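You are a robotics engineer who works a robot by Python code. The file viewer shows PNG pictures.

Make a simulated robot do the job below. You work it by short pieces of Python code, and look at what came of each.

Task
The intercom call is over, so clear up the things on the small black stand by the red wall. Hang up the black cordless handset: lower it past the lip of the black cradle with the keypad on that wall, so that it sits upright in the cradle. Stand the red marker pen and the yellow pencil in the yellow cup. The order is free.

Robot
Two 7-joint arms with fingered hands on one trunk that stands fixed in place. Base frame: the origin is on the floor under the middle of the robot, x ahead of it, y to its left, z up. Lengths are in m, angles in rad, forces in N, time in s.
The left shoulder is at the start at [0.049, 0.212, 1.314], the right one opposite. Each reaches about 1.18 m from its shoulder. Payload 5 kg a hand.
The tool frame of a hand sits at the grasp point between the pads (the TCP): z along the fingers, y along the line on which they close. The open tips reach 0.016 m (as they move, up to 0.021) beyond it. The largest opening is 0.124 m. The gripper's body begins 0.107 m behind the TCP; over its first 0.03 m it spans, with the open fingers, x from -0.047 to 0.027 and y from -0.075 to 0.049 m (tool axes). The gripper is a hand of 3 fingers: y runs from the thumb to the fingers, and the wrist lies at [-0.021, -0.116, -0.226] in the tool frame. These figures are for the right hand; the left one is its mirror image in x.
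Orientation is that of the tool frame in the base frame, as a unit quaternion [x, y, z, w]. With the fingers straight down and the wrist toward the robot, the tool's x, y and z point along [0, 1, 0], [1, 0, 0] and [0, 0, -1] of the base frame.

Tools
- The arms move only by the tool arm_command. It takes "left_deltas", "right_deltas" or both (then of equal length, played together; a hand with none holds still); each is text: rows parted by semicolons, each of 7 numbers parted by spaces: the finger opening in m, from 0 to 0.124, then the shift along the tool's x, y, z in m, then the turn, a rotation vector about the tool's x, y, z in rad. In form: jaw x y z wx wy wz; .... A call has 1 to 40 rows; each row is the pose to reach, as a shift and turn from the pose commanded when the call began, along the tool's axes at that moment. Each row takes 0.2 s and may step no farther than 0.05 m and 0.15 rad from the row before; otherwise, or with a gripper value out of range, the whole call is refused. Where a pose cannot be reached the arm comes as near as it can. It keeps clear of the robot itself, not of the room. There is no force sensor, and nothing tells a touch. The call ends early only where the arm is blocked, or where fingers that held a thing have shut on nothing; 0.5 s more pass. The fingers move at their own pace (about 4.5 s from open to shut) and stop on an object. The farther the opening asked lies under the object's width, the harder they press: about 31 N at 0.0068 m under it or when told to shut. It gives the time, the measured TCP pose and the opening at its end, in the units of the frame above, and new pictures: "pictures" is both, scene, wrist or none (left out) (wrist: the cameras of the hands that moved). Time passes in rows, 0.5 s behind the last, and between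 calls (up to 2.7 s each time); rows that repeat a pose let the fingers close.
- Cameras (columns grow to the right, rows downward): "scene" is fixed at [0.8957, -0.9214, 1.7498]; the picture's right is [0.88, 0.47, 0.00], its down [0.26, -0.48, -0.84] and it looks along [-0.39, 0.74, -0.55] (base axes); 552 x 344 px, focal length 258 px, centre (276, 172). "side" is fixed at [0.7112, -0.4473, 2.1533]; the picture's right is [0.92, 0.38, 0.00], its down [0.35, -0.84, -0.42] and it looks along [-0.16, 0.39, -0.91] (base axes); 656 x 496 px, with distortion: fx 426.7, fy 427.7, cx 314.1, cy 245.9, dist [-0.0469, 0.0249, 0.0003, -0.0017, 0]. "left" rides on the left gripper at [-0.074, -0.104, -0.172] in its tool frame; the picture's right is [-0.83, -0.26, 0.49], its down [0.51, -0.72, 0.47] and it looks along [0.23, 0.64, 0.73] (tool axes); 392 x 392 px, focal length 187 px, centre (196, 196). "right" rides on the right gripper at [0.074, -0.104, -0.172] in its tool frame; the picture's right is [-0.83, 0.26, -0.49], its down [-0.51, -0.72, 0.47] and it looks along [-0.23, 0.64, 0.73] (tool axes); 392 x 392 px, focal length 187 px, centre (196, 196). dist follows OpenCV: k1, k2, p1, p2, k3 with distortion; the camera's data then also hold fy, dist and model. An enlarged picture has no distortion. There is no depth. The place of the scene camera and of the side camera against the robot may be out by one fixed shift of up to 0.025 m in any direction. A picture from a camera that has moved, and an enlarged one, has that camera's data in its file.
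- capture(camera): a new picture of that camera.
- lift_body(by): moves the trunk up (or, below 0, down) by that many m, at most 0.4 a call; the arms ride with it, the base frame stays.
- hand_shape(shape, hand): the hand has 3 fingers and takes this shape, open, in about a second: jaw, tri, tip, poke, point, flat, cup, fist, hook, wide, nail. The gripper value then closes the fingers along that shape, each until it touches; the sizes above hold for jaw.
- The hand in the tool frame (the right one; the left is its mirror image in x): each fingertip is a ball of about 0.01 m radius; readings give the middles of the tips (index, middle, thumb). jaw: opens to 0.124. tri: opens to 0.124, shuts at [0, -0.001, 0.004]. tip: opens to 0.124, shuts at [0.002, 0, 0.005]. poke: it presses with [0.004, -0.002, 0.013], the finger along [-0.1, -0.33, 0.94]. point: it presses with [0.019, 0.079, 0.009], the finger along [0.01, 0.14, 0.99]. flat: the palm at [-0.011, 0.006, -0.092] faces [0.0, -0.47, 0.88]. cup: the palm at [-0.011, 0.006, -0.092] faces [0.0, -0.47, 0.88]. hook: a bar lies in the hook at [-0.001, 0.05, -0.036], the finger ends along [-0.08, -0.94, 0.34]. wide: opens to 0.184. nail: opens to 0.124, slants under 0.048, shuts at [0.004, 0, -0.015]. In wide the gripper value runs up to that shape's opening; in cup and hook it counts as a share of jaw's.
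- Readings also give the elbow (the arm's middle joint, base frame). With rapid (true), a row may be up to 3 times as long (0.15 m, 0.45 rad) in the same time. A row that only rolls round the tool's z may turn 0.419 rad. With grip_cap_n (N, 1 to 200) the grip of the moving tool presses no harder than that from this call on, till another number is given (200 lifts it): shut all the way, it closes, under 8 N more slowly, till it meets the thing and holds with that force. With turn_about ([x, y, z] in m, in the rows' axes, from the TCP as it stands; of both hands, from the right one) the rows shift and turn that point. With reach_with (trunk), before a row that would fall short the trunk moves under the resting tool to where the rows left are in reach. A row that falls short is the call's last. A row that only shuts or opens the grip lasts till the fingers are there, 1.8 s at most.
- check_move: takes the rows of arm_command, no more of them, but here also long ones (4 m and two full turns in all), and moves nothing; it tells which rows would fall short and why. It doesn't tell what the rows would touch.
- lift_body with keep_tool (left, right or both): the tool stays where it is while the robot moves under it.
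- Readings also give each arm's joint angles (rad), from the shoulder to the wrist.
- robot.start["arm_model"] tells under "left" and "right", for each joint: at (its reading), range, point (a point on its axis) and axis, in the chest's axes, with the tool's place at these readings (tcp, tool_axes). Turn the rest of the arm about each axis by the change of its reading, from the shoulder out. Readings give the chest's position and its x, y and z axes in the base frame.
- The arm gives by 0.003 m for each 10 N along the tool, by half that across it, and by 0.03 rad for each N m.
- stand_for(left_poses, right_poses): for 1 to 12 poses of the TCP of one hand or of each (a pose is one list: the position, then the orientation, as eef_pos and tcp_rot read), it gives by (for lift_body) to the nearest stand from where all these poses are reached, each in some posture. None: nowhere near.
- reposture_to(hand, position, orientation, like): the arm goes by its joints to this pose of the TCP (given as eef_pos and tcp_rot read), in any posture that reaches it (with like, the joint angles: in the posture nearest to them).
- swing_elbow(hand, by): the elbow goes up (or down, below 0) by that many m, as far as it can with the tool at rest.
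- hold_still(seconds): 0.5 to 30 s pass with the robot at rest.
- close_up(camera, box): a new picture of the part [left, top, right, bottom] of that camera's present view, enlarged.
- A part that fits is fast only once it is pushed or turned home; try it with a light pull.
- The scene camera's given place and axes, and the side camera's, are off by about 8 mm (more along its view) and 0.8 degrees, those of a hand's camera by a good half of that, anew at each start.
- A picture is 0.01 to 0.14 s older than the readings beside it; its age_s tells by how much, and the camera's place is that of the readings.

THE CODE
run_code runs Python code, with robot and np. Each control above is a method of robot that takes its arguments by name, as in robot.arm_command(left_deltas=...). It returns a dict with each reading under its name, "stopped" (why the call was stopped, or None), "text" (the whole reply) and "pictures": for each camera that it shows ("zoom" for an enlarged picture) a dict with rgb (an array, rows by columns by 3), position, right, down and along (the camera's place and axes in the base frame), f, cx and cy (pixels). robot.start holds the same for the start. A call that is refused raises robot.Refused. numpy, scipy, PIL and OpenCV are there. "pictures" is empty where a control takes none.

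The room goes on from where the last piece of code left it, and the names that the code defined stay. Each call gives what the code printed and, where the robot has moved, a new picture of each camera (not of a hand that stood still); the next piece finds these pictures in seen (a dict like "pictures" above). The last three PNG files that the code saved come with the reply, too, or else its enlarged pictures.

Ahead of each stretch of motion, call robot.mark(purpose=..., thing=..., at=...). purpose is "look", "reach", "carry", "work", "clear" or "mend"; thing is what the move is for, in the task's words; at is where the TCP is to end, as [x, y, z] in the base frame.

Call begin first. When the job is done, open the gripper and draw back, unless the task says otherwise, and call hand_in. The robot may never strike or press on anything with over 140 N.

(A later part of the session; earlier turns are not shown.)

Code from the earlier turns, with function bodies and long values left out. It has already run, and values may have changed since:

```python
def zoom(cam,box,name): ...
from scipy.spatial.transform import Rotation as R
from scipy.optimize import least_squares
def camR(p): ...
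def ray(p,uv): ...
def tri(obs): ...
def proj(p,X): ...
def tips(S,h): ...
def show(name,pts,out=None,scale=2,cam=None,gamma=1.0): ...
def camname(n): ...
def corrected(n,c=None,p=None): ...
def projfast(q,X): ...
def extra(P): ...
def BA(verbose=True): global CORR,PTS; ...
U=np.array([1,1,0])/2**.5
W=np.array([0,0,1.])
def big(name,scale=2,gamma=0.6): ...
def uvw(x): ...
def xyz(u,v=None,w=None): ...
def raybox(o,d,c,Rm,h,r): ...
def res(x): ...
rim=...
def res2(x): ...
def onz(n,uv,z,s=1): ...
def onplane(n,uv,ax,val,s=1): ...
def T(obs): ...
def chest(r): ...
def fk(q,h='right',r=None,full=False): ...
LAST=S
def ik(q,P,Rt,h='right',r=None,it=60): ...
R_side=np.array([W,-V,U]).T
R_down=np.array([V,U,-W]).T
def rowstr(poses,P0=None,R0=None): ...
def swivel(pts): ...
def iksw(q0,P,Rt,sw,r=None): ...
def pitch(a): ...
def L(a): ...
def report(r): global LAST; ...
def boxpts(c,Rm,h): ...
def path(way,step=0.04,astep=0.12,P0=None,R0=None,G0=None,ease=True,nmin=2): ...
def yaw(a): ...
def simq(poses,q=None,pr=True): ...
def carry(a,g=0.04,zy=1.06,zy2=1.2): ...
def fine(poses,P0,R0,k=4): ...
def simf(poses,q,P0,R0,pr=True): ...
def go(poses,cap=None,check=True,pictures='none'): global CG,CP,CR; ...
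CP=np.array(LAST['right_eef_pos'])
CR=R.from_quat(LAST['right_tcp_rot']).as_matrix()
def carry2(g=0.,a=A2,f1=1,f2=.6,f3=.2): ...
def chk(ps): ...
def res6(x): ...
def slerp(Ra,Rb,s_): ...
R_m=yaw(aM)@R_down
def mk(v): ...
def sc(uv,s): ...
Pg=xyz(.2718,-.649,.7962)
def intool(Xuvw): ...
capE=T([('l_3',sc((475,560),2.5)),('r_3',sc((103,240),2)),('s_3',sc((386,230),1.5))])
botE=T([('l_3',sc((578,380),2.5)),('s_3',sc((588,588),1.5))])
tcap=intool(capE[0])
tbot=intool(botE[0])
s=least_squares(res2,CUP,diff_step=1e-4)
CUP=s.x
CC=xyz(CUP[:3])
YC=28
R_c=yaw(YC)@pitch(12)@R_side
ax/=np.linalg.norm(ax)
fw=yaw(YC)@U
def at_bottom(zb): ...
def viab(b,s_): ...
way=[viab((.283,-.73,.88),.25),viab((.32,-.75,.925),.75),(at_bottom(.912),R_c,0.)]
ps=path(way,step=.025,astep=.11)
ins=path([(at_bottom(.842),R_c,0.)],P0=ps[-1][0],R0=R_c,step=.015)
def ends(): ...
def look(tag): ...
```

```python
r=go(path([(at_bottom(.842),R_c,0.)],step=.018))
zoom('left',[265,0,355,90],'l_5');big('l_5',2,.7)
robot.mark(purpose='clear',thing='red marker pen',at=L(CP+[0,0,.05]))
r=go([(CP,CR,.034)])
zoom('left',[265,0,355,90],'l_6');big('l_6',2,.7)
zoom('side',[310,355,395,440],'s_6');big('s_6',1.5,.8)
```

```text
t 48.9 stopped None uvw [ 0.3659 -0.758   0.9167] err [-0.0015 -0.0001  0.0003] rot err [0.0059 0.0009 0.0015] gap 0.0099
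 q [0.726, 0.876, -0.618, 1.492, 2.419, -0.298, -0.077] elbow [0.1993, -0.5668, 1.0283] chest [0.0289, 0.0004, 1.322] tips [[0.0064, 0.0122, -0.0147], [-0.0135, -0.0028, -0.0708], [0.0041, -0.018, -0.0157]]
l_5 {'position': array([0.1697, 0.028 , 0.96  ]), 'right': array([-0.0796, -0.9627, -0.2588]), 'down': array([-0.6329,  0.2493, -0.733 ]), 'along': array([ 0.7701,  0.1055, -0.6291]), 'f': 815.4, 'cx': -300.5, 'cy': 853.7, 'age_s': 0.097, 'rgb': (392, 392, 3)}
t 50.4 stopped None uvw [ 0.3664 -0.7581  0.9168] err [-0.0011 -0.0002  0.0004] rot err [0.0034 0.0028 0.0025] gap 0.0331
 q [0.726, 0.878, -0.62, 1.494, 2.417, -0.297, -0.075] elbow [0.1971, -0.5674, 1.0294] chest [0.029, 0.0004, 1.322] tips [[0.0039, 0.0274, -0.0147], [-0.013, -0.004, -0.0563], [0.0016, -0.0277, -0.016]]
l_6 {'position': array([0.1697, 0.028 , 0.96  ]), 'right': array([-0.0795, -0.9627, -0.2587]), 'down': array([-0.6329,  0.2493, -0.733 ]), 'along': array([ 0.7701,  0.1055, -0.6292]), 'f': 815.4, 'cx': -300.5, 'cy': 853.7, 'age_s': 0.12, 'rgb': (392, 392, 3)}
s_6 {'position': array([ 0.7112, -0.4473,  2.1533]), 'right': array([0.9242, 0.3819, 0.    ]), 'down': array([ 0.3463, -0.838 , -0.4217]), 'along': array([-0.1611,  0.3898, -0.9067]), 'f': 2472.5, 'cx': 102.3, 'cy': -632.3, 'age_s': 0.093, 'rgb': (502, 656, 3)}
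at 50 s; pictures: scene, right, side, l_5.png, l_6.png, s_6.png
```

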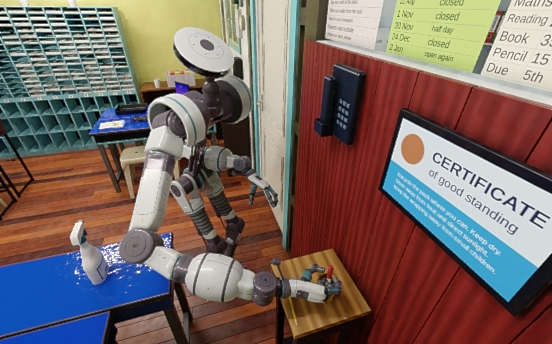

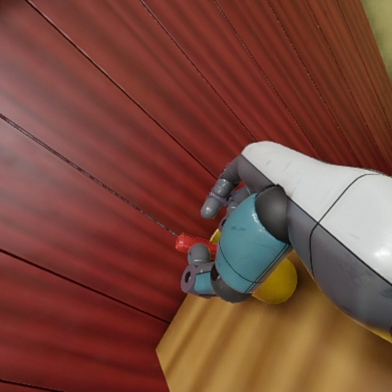

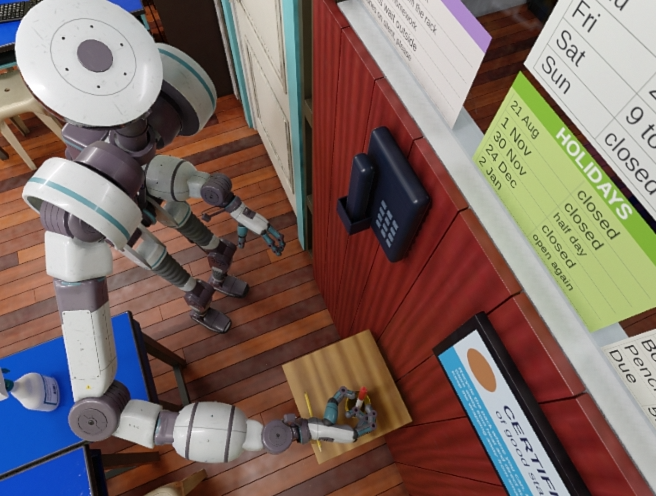

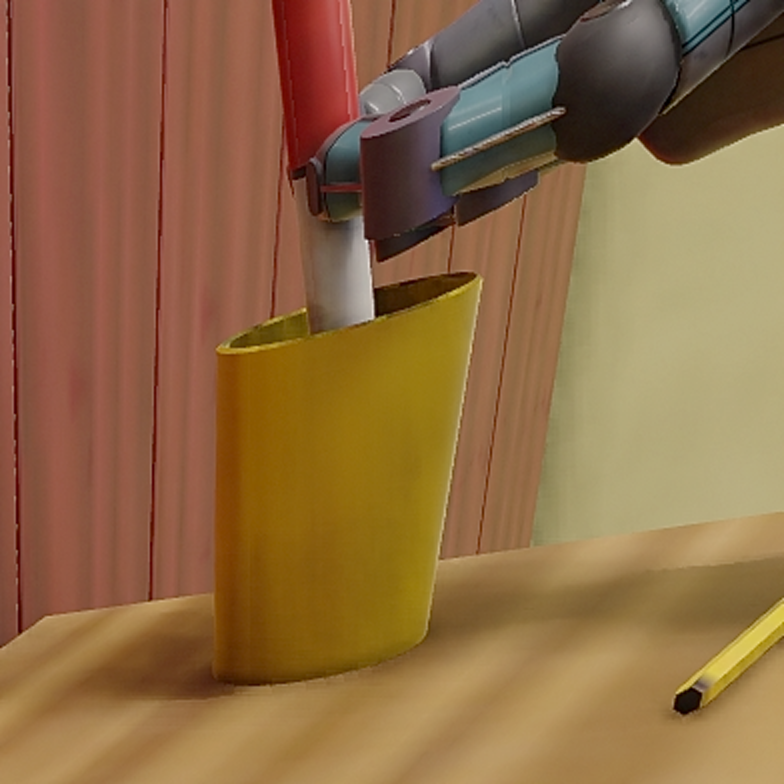

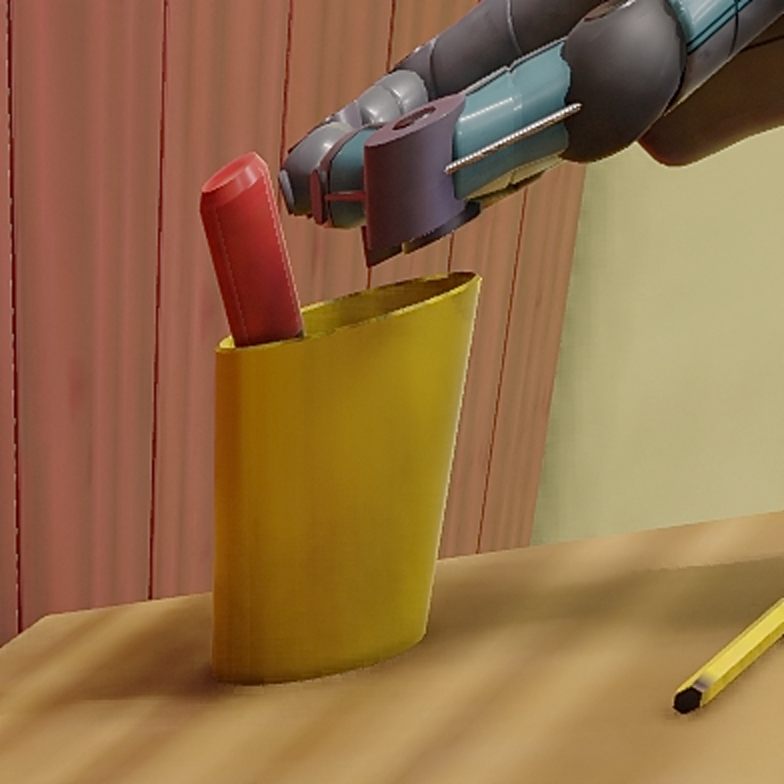

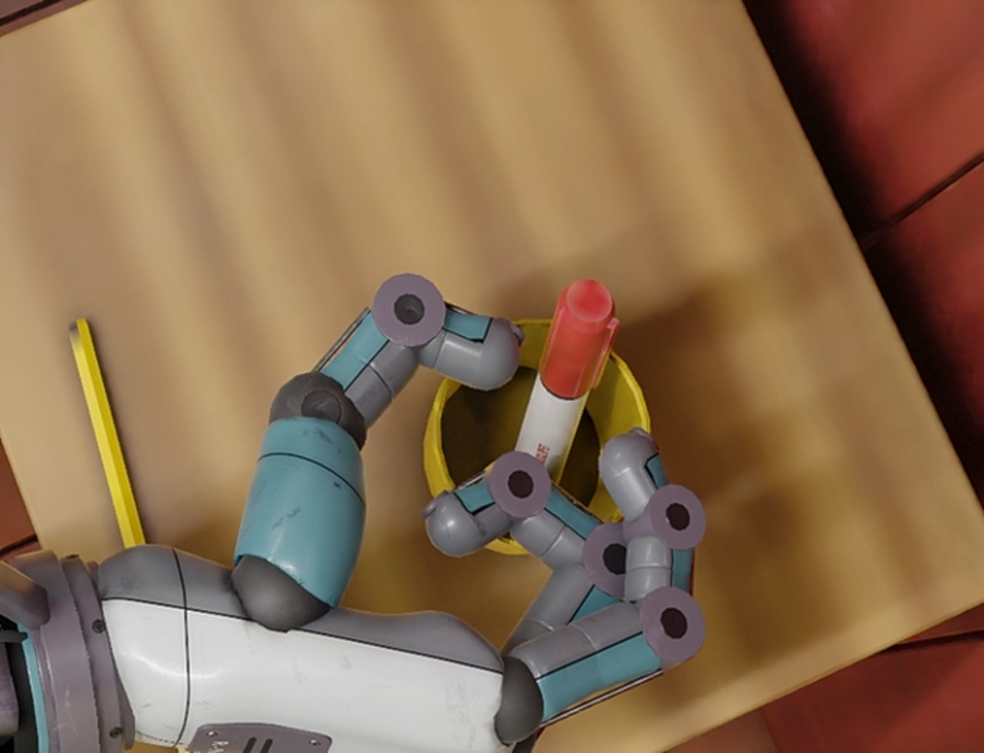

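```python
E0=uvw(PTS['pend'])[:2];E1=uvw(PTS['ptip'])[:2]
def pc(v): return E0+(E1-E0)*(v-E0[1])/(E1[1]-E0[1])
aP=np.degrees(np.arctan2(E1[0]-E0[0],E0[1]-E1[1]));R_p=yaw(aP)@R_down
gp=pc(-.728);print(aP,gp)
Pp=xyz(gp[0]+.0012,gp[1],.822)-R_p[:,0]*.004
MTOP=T([('l_6',sc((232,172),2)),('s_6',sc((589,301),1.5))]);print('marker top',MTOP)
SPH=[((.004,.02,-.014),.011),((.012,.042,-.018),.016),((.015,.056,-.04),.017),((.012,.035,-.088),.018),((-.016,.035,-.04),.018),((-.016,.005,-.04),.017),((-.02,.035,-.088),.018),((.003,-.022,-.016),.011),((.002,-.048,-.026),.018),((0,-.05,-.06),.016),((-.015,0,-.12),.025)]
def cupclear(P,Rm):
    m=9;m2=9
    for c,rad in SPH:
        X=P+Rm@np.array(c);dr=np.linalg.norm((X-CC)[:2])-.036;dz=X[2]-CC[2]
        m=min(m,np.hypot(max(dr,0),max(dz,0))-rad);m2=min(m2,np.linalg.norm(X-xyz(MTOP[0]))-rad-.01)
    return round(m,3),round(m2,3)
g=.018
way=[(xyz(.335,-.765,.937),slerp(CR,R_p,.08),.034),(xyz(.25,-.745,.91),slerp(CR,R_p,.68),g),(Pp,R_p,g)]
ps=path(way,step=.03,astep=.13)
for p in ps: print(uvw(p[0]),cupclear(p[0],p[1]))
print(len(ps),chk(ps))
```

```text
-6.979209119544224 [ 0.2223 -0.728 ]
marker top (array([ 0.3744, -0.7401,  0.9311]), [0.0, 0.0])
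[ 0.3584 -0.7602  0.9231] (np.float64(0.01), np.float64(0.019))
[ 0.3414 -0.7643  0.935 ] (np.float64(0.026), np.float64(0.038))
[ 0.3241 -0.7647  0.9368] (np.float64(0.038), np.float64(0.049))
[ 0.3097 -0.7634  0.9355] (np.float64(0.047), np.float64(0.057))
[ 0.2969 -0.7611  0.9334] (np.float64(0.048), np.float64(0.059))
[ 0.2856 -0.7582  0.9302] (np.float64(0.049), np.float64(0.059))
[ 0.2755 -0.7549  0.9262] (np.float64(0.049), np.float64(0.06))
[ 0.2663 -0.7514  0.9214] (np.float64(0.047), np.float64(0.06))
[ 0.2577 -0.7479  0.9159] (np.float64(0.043), np.float64(0.061))
[ 0.2495 -0.7448  0.9096] (np.float64(0.039), np.float64(0.063))
[ 0.2418 -0.7418  0.897 ] (np.float64(0.033), np.float64(0.06))
[ 0.2347 -0.7386  0.8761] (np.float64(0.028), np.float64(0.061))
[ 0.2285 -0.7353  0.8501] (np.float64(0.021), np.float64(0.071))
[ 0.2247 -0.7331  0.8314] (np.float64(0.026), np.float64(0.083))
[ 0.223 -0.732  0.822] (np.float64(0.029), np.float64(0.09))
15 every row is in reach
at 50 s; pictures: scene, side
```

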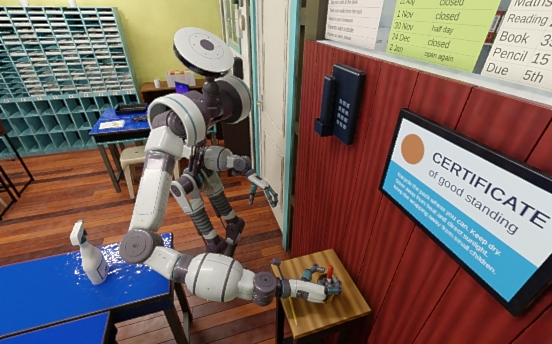

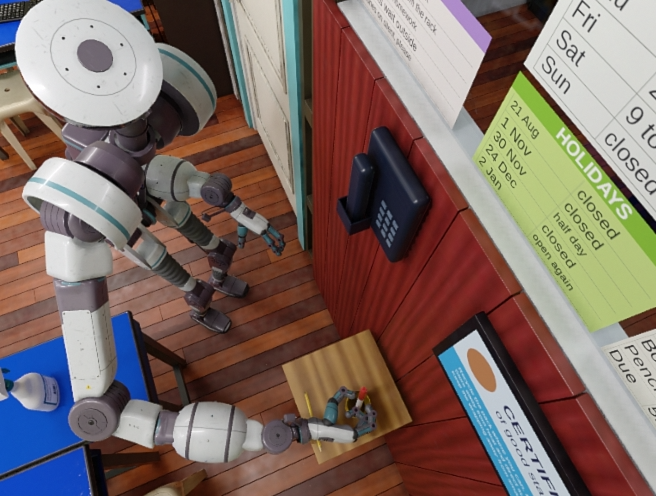

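```python
robot.mark(purpose='reach',thing='yellow pencil',at=L([Pp[0],Pp[1],.796]))
r=go(ps)
pl=[xyz(*pc(v),.8028) for v in np.linspace(E0[1],E1[1],10)]
zoom('left',[305,25,385,105],'l_7');show('l_7',tips(LAST,'right')+pl,cam=corrected('l_7'),scale=2.5,gamma=.7)
zoom('right',[140,170,320,350],'r_7');show('r_7',tips(LAST,'right')+pl,cam=corrected('r_7'),scale=2.5,gamma=.7)
print([uvw(t) for t in tips(LAST,'right')])
```

```text
t 53.9 stopped None uvw [ 0.2203 -0.7309  0.8237] err [-0.0027  0.001   0.0017] rot err [ 0.0044 -0.0006 -0.0013] gap 0.0175
 q [1.091, 1.161, -1.098, 1.731, 1.344, -0.698, -0.194] elbow [0.2098, -0.6394, 1.1658] chest [0.0301, -0.0002, 1.3218] tips [[0.0048, 0.019, -0.0144], [-0.013, -0.0044, -0.0567], [0.003, -0.0201, -0.0163]]
l_7 {'position': array([0.1698, 0.028 , 0.9601]), 'right': array([-0.0792, -0.9627, -0.2588]), 'down': array([-0.6328,  0.2491, -0.7331]), 'along': array([ 0.7702,  0.1057, -0.629 ]), 'f': 917.4, 'cx': -534.1, 'cy': 837.9, 'age_s': 0.116, 'rgb': (392, 392, 3)}
r_7 {'position': array([ 0.5462, -0.367 ,  0.9949]), 'right': array([ 0.7192, -0.4927,  0.4898]), 'down': array([-0.2574, -0.8438, -0.4708]), 'along': array([ 0.6453,  0.2125, -0.7337]), 'f': 407.7, 'cx': 122.0, 'cy': 56.6, 'age_s': 0.096, 'rgb': (392, 392, 3)}
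[array([ 0.2397, -0.7286,  0.8381]), array([ 0.2143, -0.7435,  0.8803]), array([ 0.2007, -0.7256,  0.84  ])]
at 54 s; pictures: scene, right, side, l_7.png, r_7.png
```

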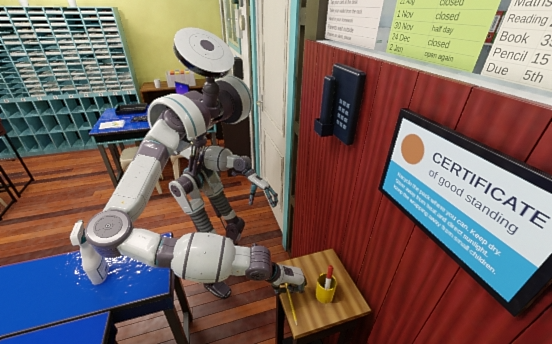

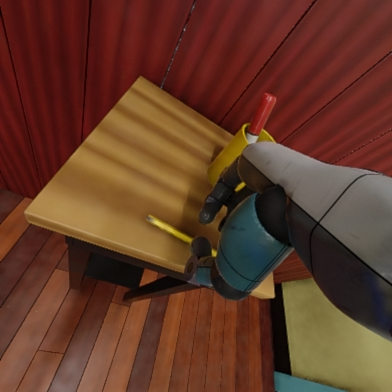

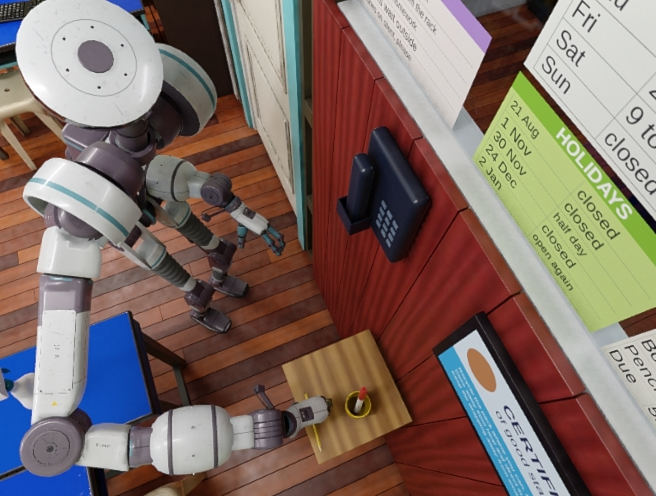

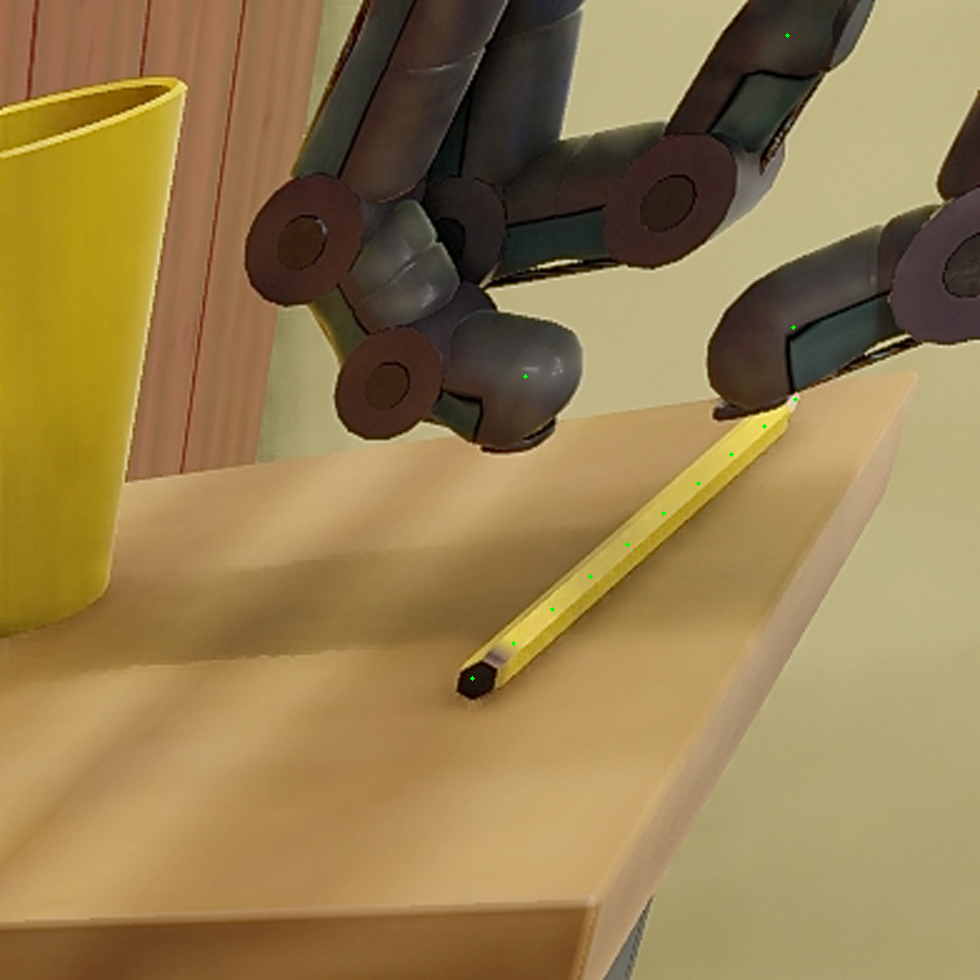

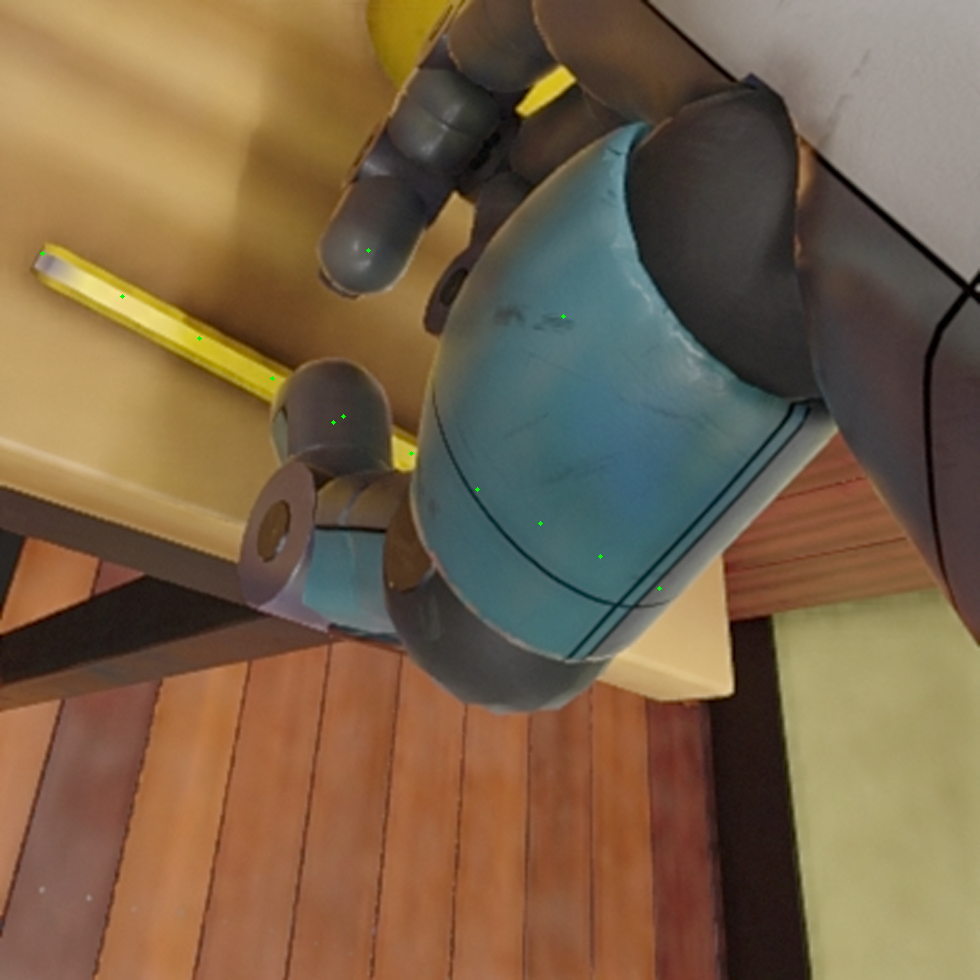

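```python
for nm,uv,v in [('idx front',(582,362),-.7286),('idx nail',(512,451),-.7286),('idx nail tip',(555,428),-.7286),('th front',(707,362),-.7256),('th nail',(716,416),-.7256),('pencil',(590,577),-.7285)]: print(nm,onplane('l_7',uv,1,v,2.5))
print(pc(-.727),uvw(CP))
```

```text
idx front [ 0.2312 -0.7286  0.8389]
idx nail [ 0.2393 -0.7286  0.8259]
idx nail tip [ 0.2332 -0.7286  0.8288]
th front [ 0.2119 -0.7256  0.8365]
th nail [ 0.2085 -0.7256  0.8277]
pencil [ 0.2222 -0.7285  0.8026]
[ 0.2224 -0.727 ] [ 0.223 -0.732  0.822]
at 54 s; pictures: none, as the robot has not moved
```

```python
Pg=xyz(.2238,-.732,.7942)
r=go(path([(Pg,R_p,.018)],step=.015))
zoom('left',[315,40,375,100],'l_1');big('l_1',2,.7)
r=go([(Pg,R_p,0.)]*2,cap=5)
zoom('left',[315,40,375,100],'l_2');big('l_2',2,.7)
zoom('right',[140,170,280,310],'r_2');big('r_2',2,.7)
```

```text
t 55.0 stopped None uvw [ 0.2221 -0.7315  0.7962] err [-0.0017  0.0005  0.002 ] rot err [ 0.0063  0.0001 -0.0013] gap 0.0176
 q [1.065, 1.133, -1.105, 1.688, 1.339, -0.667, -0.22] elbow [0.2172, -0.6323, 1.1493] chest [0.0301, -0.0002, 1.3218] tips [[0.0048, 0.019, -0.0144], [-0.013, -0.0044, -0.0567], [0.003, -0.0201, -0.0163]]
l_1 {'position': array([0.1697, 0.028 , 0.96  ]), 'right': array([-0.0796, -0.9627, -0.2588]), 'down': array([-0.633 ,  0.2493, -0.7329]), 'along': array([ 0.77  ,  0.1055, -0.6292]), 'f': 1223.1, 'cx': -777.5, 'cy': 1019.2, 'age_s': 0.104, 'rgb': (392, 392, 3)}
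t 56.5 stopped None uvw [ 0.2222 -0.7314  0.796 ] err [-0.0016  0.0006  0.0018] rot err [ 0.0063  0.0001 -0.0013] gap 0.0
 q [1.065, 1.131, -1.105, 1.688, 1.337, -0.667, -0.218] elbow [0.2106, -0.6307, 1.1515] chest [0.0301, -0.0002, 1.3218] tips [[0.0057, 0.0073, -0.0138], [-0.0125, -0.0048, -0.0609], [0.003, -0.0117, -0.0158]]
l_2 {'position': array([0.1697, 0.028 , 0.96  ]), 'right': array([-0.0796, -0.9627, -0.2588]), 'down': array([-0.6329,  0.2493, -0.7329]), 'along': array([ 0.7701,  0.1054, -0.6292]), 'f': 1223.1, 'cx': -777.5, 'cy': 1019.2, 'age_s': 0.11, 'rgb': (392, 392, 3)}
r_2 {'position': array([ 0.5487, -0.3652,  0.9664]), 'right': array([ 0.7198, -0.4942,  0.4874]), 'down': array([-0.2593, -0.8428, -0.4717]), 'along': array([ 0.6439,  0.2132, -0.7348]), 'f': 524.2, 'cx': 156.8, 'cy': 72.8, 'age_s': 0.123, 'rgb': (392, 392, 3)}
at 57 s; pictures: scene, right, side, l_1.png, l_2.png, r_2.png
```

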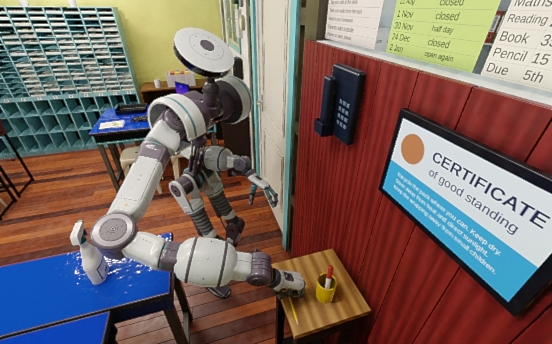

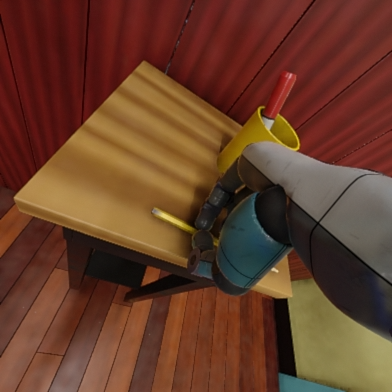

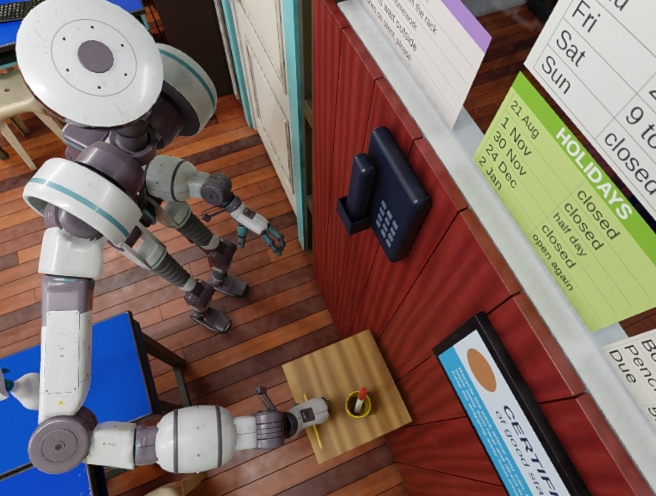

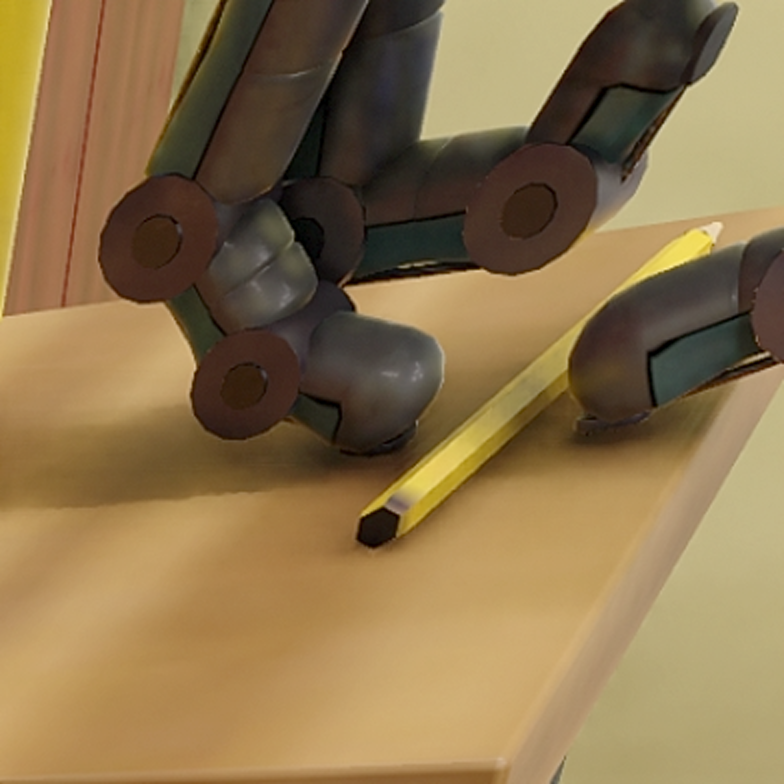

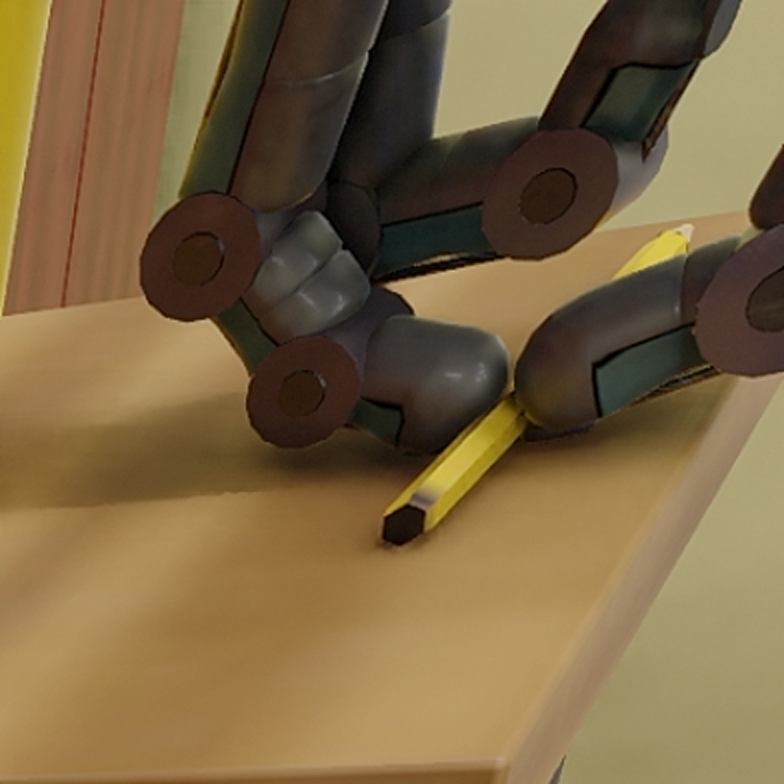

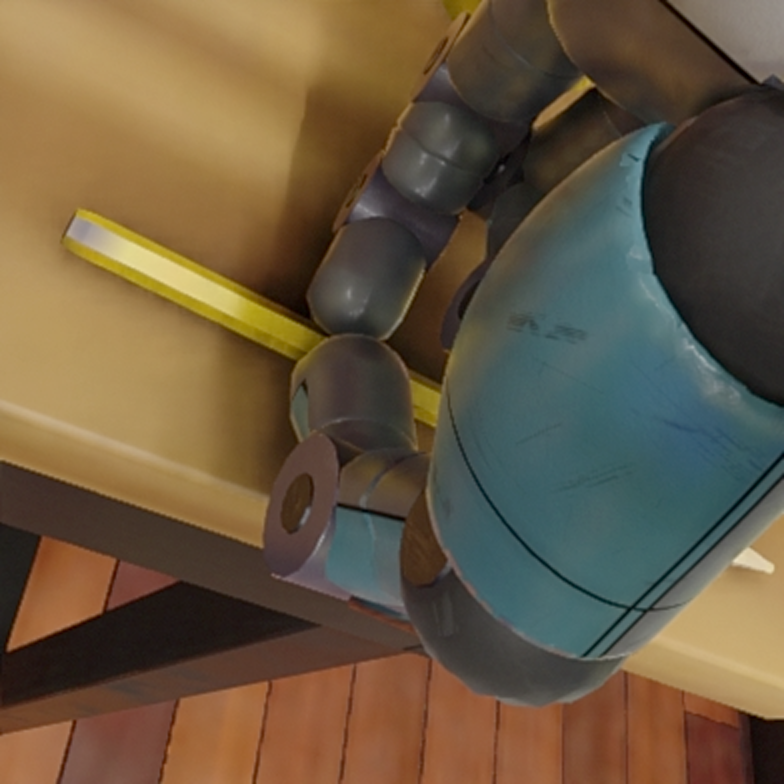

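```python
robot.mark(purpose='carry',thing='yellow pencil',at=L(xyz(.35,-.768,.95)))
try: r=go([(Pg+[0,0,d],R_p,0.) for d in (.005,.013,.021)])
finally:
    zoom('left',[315,35,375,95],'l_3');big('l_3',2.5,.7)
    zoom('right',[140,170,300,330],'r_3');big('r_3',2,.7)
    zoom('side',[275,375,360,460],'s_3');big('s_3',1.5,.8)
```

```text
t 57.6 stopped None uvw [ 0.223  -0.7315  0.8166] err [-0.0008  0.0005  0.0014] rot err [ 0.0044 -0.0006 -0.0013] gap 0.0
 q [1.079, 1.147, -1.091, 1.716, 1.34, -0.695, -0.202] elbow [0.2134, -0.6354, 1.1582] chest [0.03, -0.0001, 1.3218] tips [[0.0057, 0.0073, -0.0138], [-0.0131, -0.0045, -0.0679], [0.0029, -0.0128, -0.0174]]
l_3 {'position': array([0.1696, 0.0281, 0.9599]), 'right': array([-0.0796, -0.9627, -0.2587]), 'down': array([-0.6329,  0.2492, -0.733 ]), 'along': array([ 0.7701,  0.1054, -0.6292]), 'f': 1223.1, 'cx': -777.5, 'cy': 1051.9, 'age_s': 0.097, 'rgb': (392, 392, 3)}
r_3 {'position': array([ 0.5489, -0.3656,  0.9877]), 'right': array([ 0.7184, -0.4951,  0.4885]), 'down': array([-0.2596, -0.8424, -0.4721]), 'along': array([ 0.6453,  0.2123, -0.7338]), 'f': 458.7, 'cx': 137.2, 'cy': 63.7, 'age_s': 0.111, 'rgb': (392, 392, 3)}
s_3 {'position': array([ 0.7112, -0.4473,  2.1533]), 'right': array([0.9242, 0.3819, 0.    ]), 'down': array([ 0.3463, -0.838 , -0.4217]), 'along': array([-0.1611,  0.3898, -0.9067]), 'f': 2472.5, 'cx': 306.7, 'cy': -749.4, 'age_s': 0.104, 'rgb': (502, 656, 3)}
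at 58 s; pictures: scene, right, side, l_3.png, r_3.png, s_3.png
```

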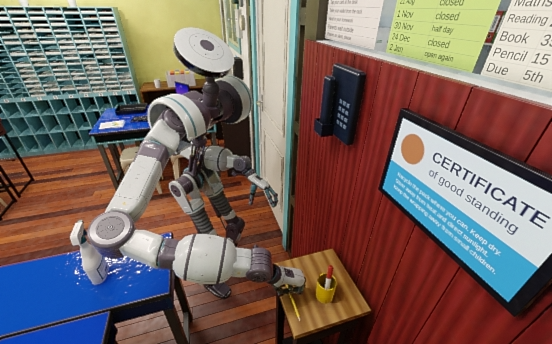

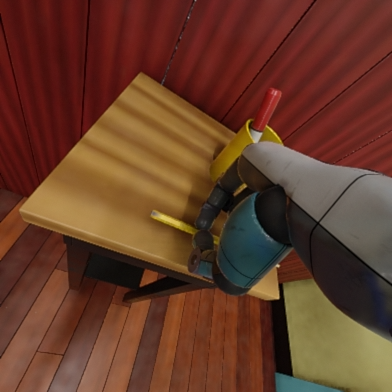

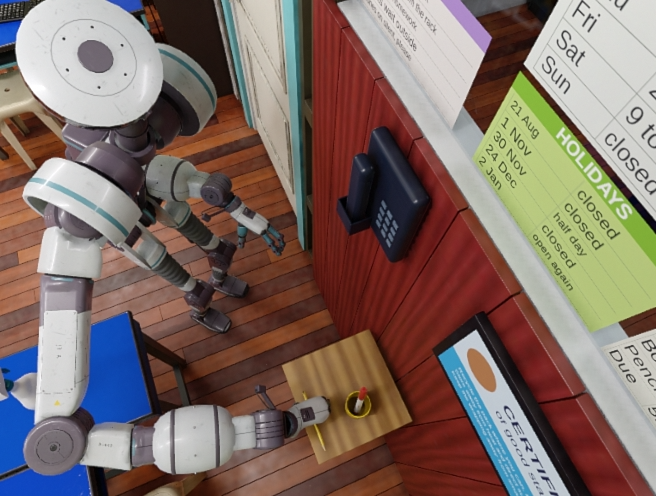

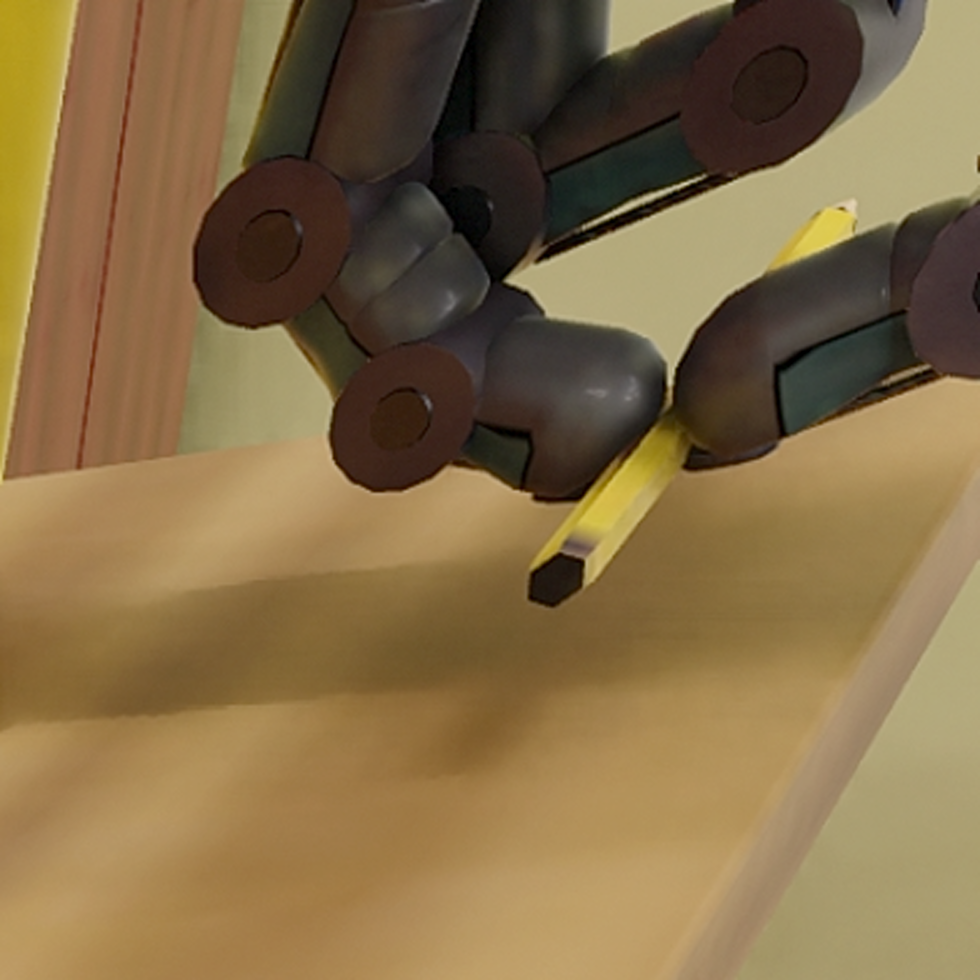

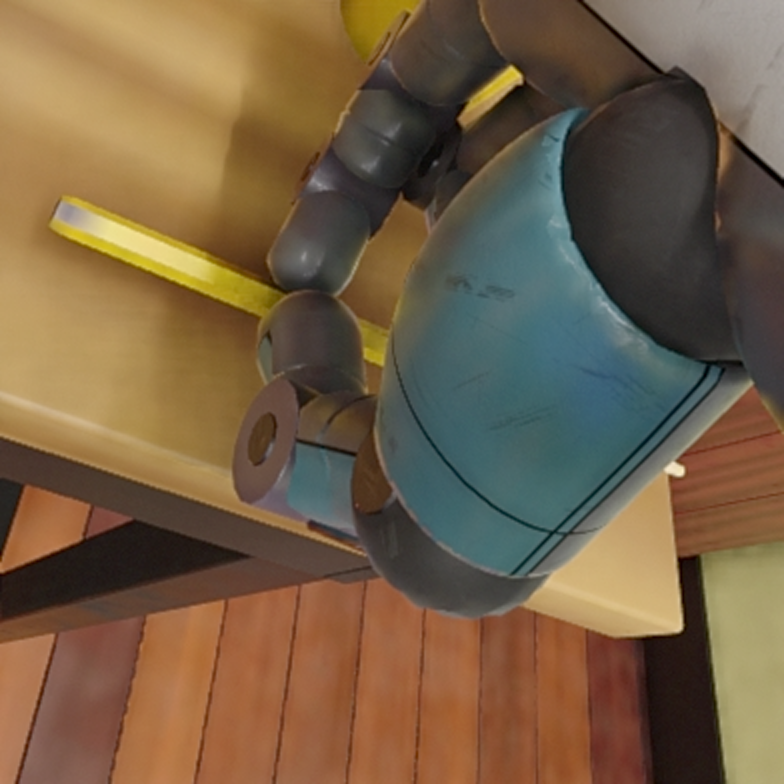

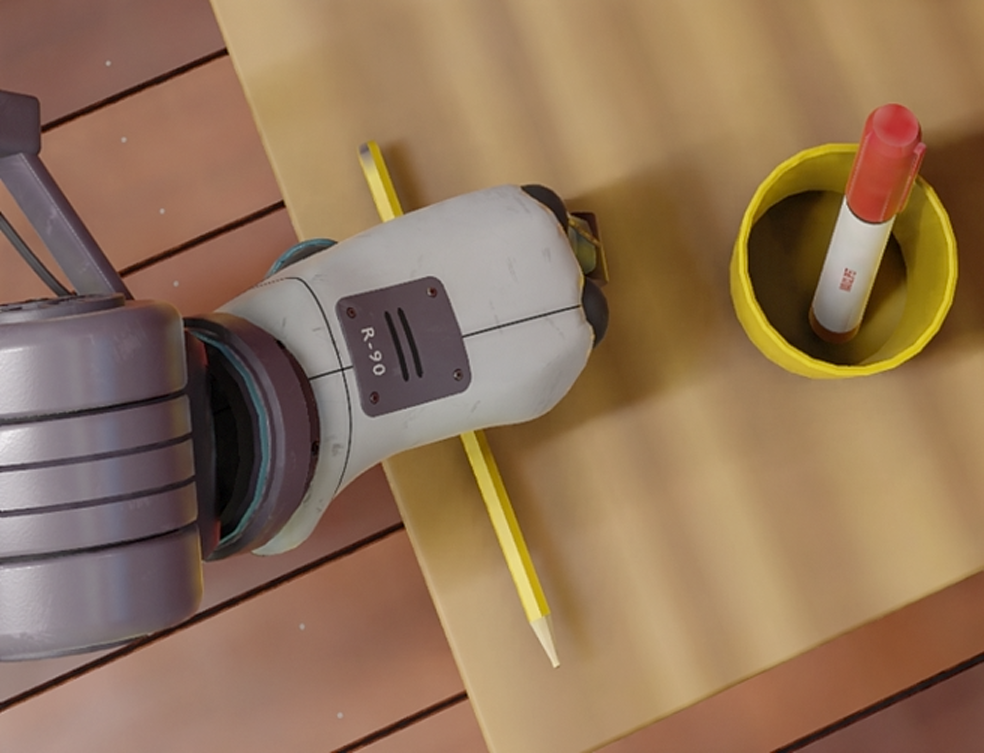

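```python
capE=T([('l_3',sc((555,579),2.5)),('r_3',sc((57,212),2)),('s_3',sc((367,146),1.5))])
botE=T([('l_3',sc((853,201),2.5)),('s_3',sc((558,667),1.5)),('r_3',sc((684,472),2))])
print(capE,botE,np.linalg.norm(capE[0]-botE[0]));tcap=intool(capE[0]);tbot=intool(botE[0]);print(tcap,tbot)
rimpts=np.array([uvw(onz('s_3',uv,CUP[2],1.5)) for uv in [(825,144),(765,183),(741,240),(765,328),(850,374),(925,339),(958,260),(935,190)]])
s=least_squares(lambda x:np.hypot(rimpts[:,0]-x[0],rimpts[:,1]-x[1])-x[2],[.35,-.768,.035]);print('cup now',s.x)
CC=xyz(s.x[0],s.x[1],CUP[2])
MB=onz('s_3',(832,326),.807,1.5);MT=xyz(MTOP[0]);print('marker',uvw(MB),uvw(MT))
R_c=yaw(YC)@pitch(10)@R_side
ax=R_c@(tcap-tbot);ax/=np.linalg.norm(ax);print('axis',uvw(ax))
lf=np.cross(W,fw)
def segd(p,a,b): 
    t=np.clip((p-a)@(b-a)/((b-a)@(b-a)),0,1);return np.linalg.norm(p-a-t*(b-a))
for of,ol in ((0,.016),(0,.018),(0,.02),(-.003,.018),(.003,.018),(.003,.02)):
    X0=CC+of*fw+ol*lf
    pts_=[X0+ax*(z-CC[2])/ax[2] for z in np.linspace(.818,.95,20)]
    print(of,ol,'to marker %.4f'%(min(segd(p,MB,MT) for p in pts_)-.0087-.004),'to wall %.4f'%(.032-.004-max(np.linalg.norm((p-CC)[:2]) for p in pts_ if p[2]<.895)))
```

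```text
(array([ 0.2225, -0.6709,  0.8219]), [0.0004, 0.0009, 0.0009]) (array([ 0.2194, -0.8426,  0.827 ]), [0.0006, 0.0007, 0.0011]) 0.17171329051741063
[ 0.0601 -0.0079 -0.0051] [-0.1106  0.0101 -0.0109]
cup now [ 0.3497 -0.768   0.0346]
marker [ 0.3453 -0.7831  0.807 ] [ 0.3744 -0.7401  0.9311]
axis [0.1326 0.1895 0.9729]
0 0.016 to marker 0.0065 to wall 0.0107
0 0.018 to marker 0.0083 to wall 0.0094
0 0.02 to marker 0.0100 to wall 0.0074
-0.003 0.018 to marker 0.0098 to wall 0.0071
0.003 0.018 to marker 0.0068 to wall 0.0090
0.003 0.02 to marker 0.0086 to wall 0.0071
at 58 s; pictures: none, as the robot has not moved
```

```python
X0=CC+.018*lf
def at_bottom(zb): return X0+ax*(zb-CC[2])/ax[2]-R_c@tbot
way=[viab((.235,-.835,.87),.22),viab((.30,-.785,.92),.75),(at_bottom(.91),R_c,0.)]
ps=path(way,step=.025,astep=.11)
for p in ps: print(uvw(p[0]),'tip',uvw(p[0]+p[1]@tbot),cupclear(p[0],p[1]))
ins=path([(at_bottom(.818),R_c,0.)],P0=ps[-1][0],R0=R_c,step=.015);print(uvw(ins[-1][0]),cupclear(*ins[-1][:2]))
t=chk(ps+ins);print(len(ps),t)
assert 'every row' in t and min(min(cupclear(p[0],p[1])) for p in ps)>.015
r=go(ps)
look('4')
```

```text
[ 0.2272 -0.7314  0.8235] tip [ 0.2216 -0.8426  0.8314] (np.float64(0.025), np.float64(0.086))
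[ 0.2339 -0.7302  0.84  ] tip [ 0.2243 -0.8414  0.8417] (np.float64(0.019), np.float64(0.071))
[ 0.2439 -0.7286  0.8634] tip [ 0.2286 -0.8388  0.8557] (np.float64(0.017), np.float64(0.054))
[ 0.2539 -0.7276  0.8846] tip [ 0.2334 -0.8359  0.8672] (np.float64(0.02), np.float64(0.044))
[ 0.2638 -0.7274  0.9035] tip [ 0.2389 -0.8327  0.8764] (np.float64(0.03), np.float64(0.041))
[ 0.2737 -0.7273  0.9228] tip [ 0.2451 -0.8287  0.886 ] (np.float64(0.046), np.float64(0.042))
[ 0.2836 -0.7272  0.9419] tip [ 0.252  -0.8237  0.8956] (np.float64(0.063), np.float64(0.043))
[ 0.2935 -0.7271  0.96  ] tip [ 0.2597 -0.8179  0.9045] (np.float64(0.078), np.float64(0.051))
[ 0.3033 -0.7271  0.9764] tip [ 0.2681 -0.8112  0.9121] (np.float64(0.093), np.float64(0.06))
[ 0.3129 -0.7271  0.9904] tip [ 0.2772 -0.8039  0.9178] (np.float64(0.102), np.float64(0.07))
[ 0.3224 -0.727   1.0012] tip [ 0.287  -0.7959  0.9208] (np.float64(0.107), np.float64(0.075))
[ 0.3316 -0.7269  1.008 ] tip [ 0.2973 -0.7872  0.9206] (np.float64(0.109), np.float64(0.077))
[ 0.3405 -0.7267  1.0115] tip [ 0.3082 -0.7781  0.9179] (np.float64(0.108), np.float64(0.077))
[ 0.3491 -0.7262  1.0143] tip [ 0.3196 -0.7684  0.9153] (np.float64(0.107), np.float64(0.074))
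[ 0.3575 -0.7257  1.0163] tip [ 0.3316 -0.7583  0.9128] (np.float64(0.105), np.float64(0.069))
[ 0.363  -0.7253  1.0169] tip [ 0.3398 -0.7515  0.911 ] (np.float64(0.102), np.float64(0.064))
[ 0.3657 -0.7251  1.017 ] tip [ 0.3441 -0.7481  0.91  ] (np.float64(0.101), np.float64(0.062))
[ 0.3532 -0.743   0.925 ] (np.float64(0.009), np.float64(0.014))
17 every row is in reach
t 61.4 stopped None uvw [ 0.3654 -0.7244  1.0187] err [-0.0004  0.0007  0.0017] rot err [ 0.0018 -0.0004 -0.0006] gap 0.0
 q [0.798, 1.035, -0.705, 1.726, 2.271, -0.148, 0.253] elbow [0.1911, -0.6075, 1.0908] chest [0.0289, 0.0005, 1.3228] tips [[0.0057, 0.0073, -0.0138], [-0.0132, -0.0032, -0.0693], [0.0029, -0.0128, -0.0174]]
s_4 {'position': array([ 0.7112, -0.4473,  2.1533]), 'right': array([0.9242, 0.3819, 0.    ]), 'down': array([ 0.3463, -0.838 , -0.4217]), 'along': array([-0.1611,  0.3898, -0.9067]), 'f': 2472.5, 'cx': 102.3, 'cy': -632.3, 'age_s': 0.119, 'rgb': (502, 656, 3)}
c_4 {'position': array([ 0.8957, -0.9214,  1.7498]), 'right': array([0.8827, 0.4699, 0.    ]), 'down': array([ 0.258 , -0.4847, -0.8358]), 'along': array([-0.3927,  0.7378, -0.5491]), 'f': 1183.5, 'cx': 39.8, 'cy': -311.9, 'age_s': 0.122, 'rgb': (344, 552, 3)}
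l_4 {'position': array([0.1697, 0.0281, 0.96  ]), 'right': array([-0.0796, -0.9627, -0.2587]), 'down': array([-0.6329,  0.2493, -0.733 ]), 'along': array([ 0.77  ,  0.1054, -0.6292]), 'f': 815.4, 'cx': -300.5, 'cy': 853.7, 'age_s': 0.112, 'rgb': (392, 392, 3)}
at 61 s; pictures: scene, right, side, s_4.png, c_4.png, l_4.png
```

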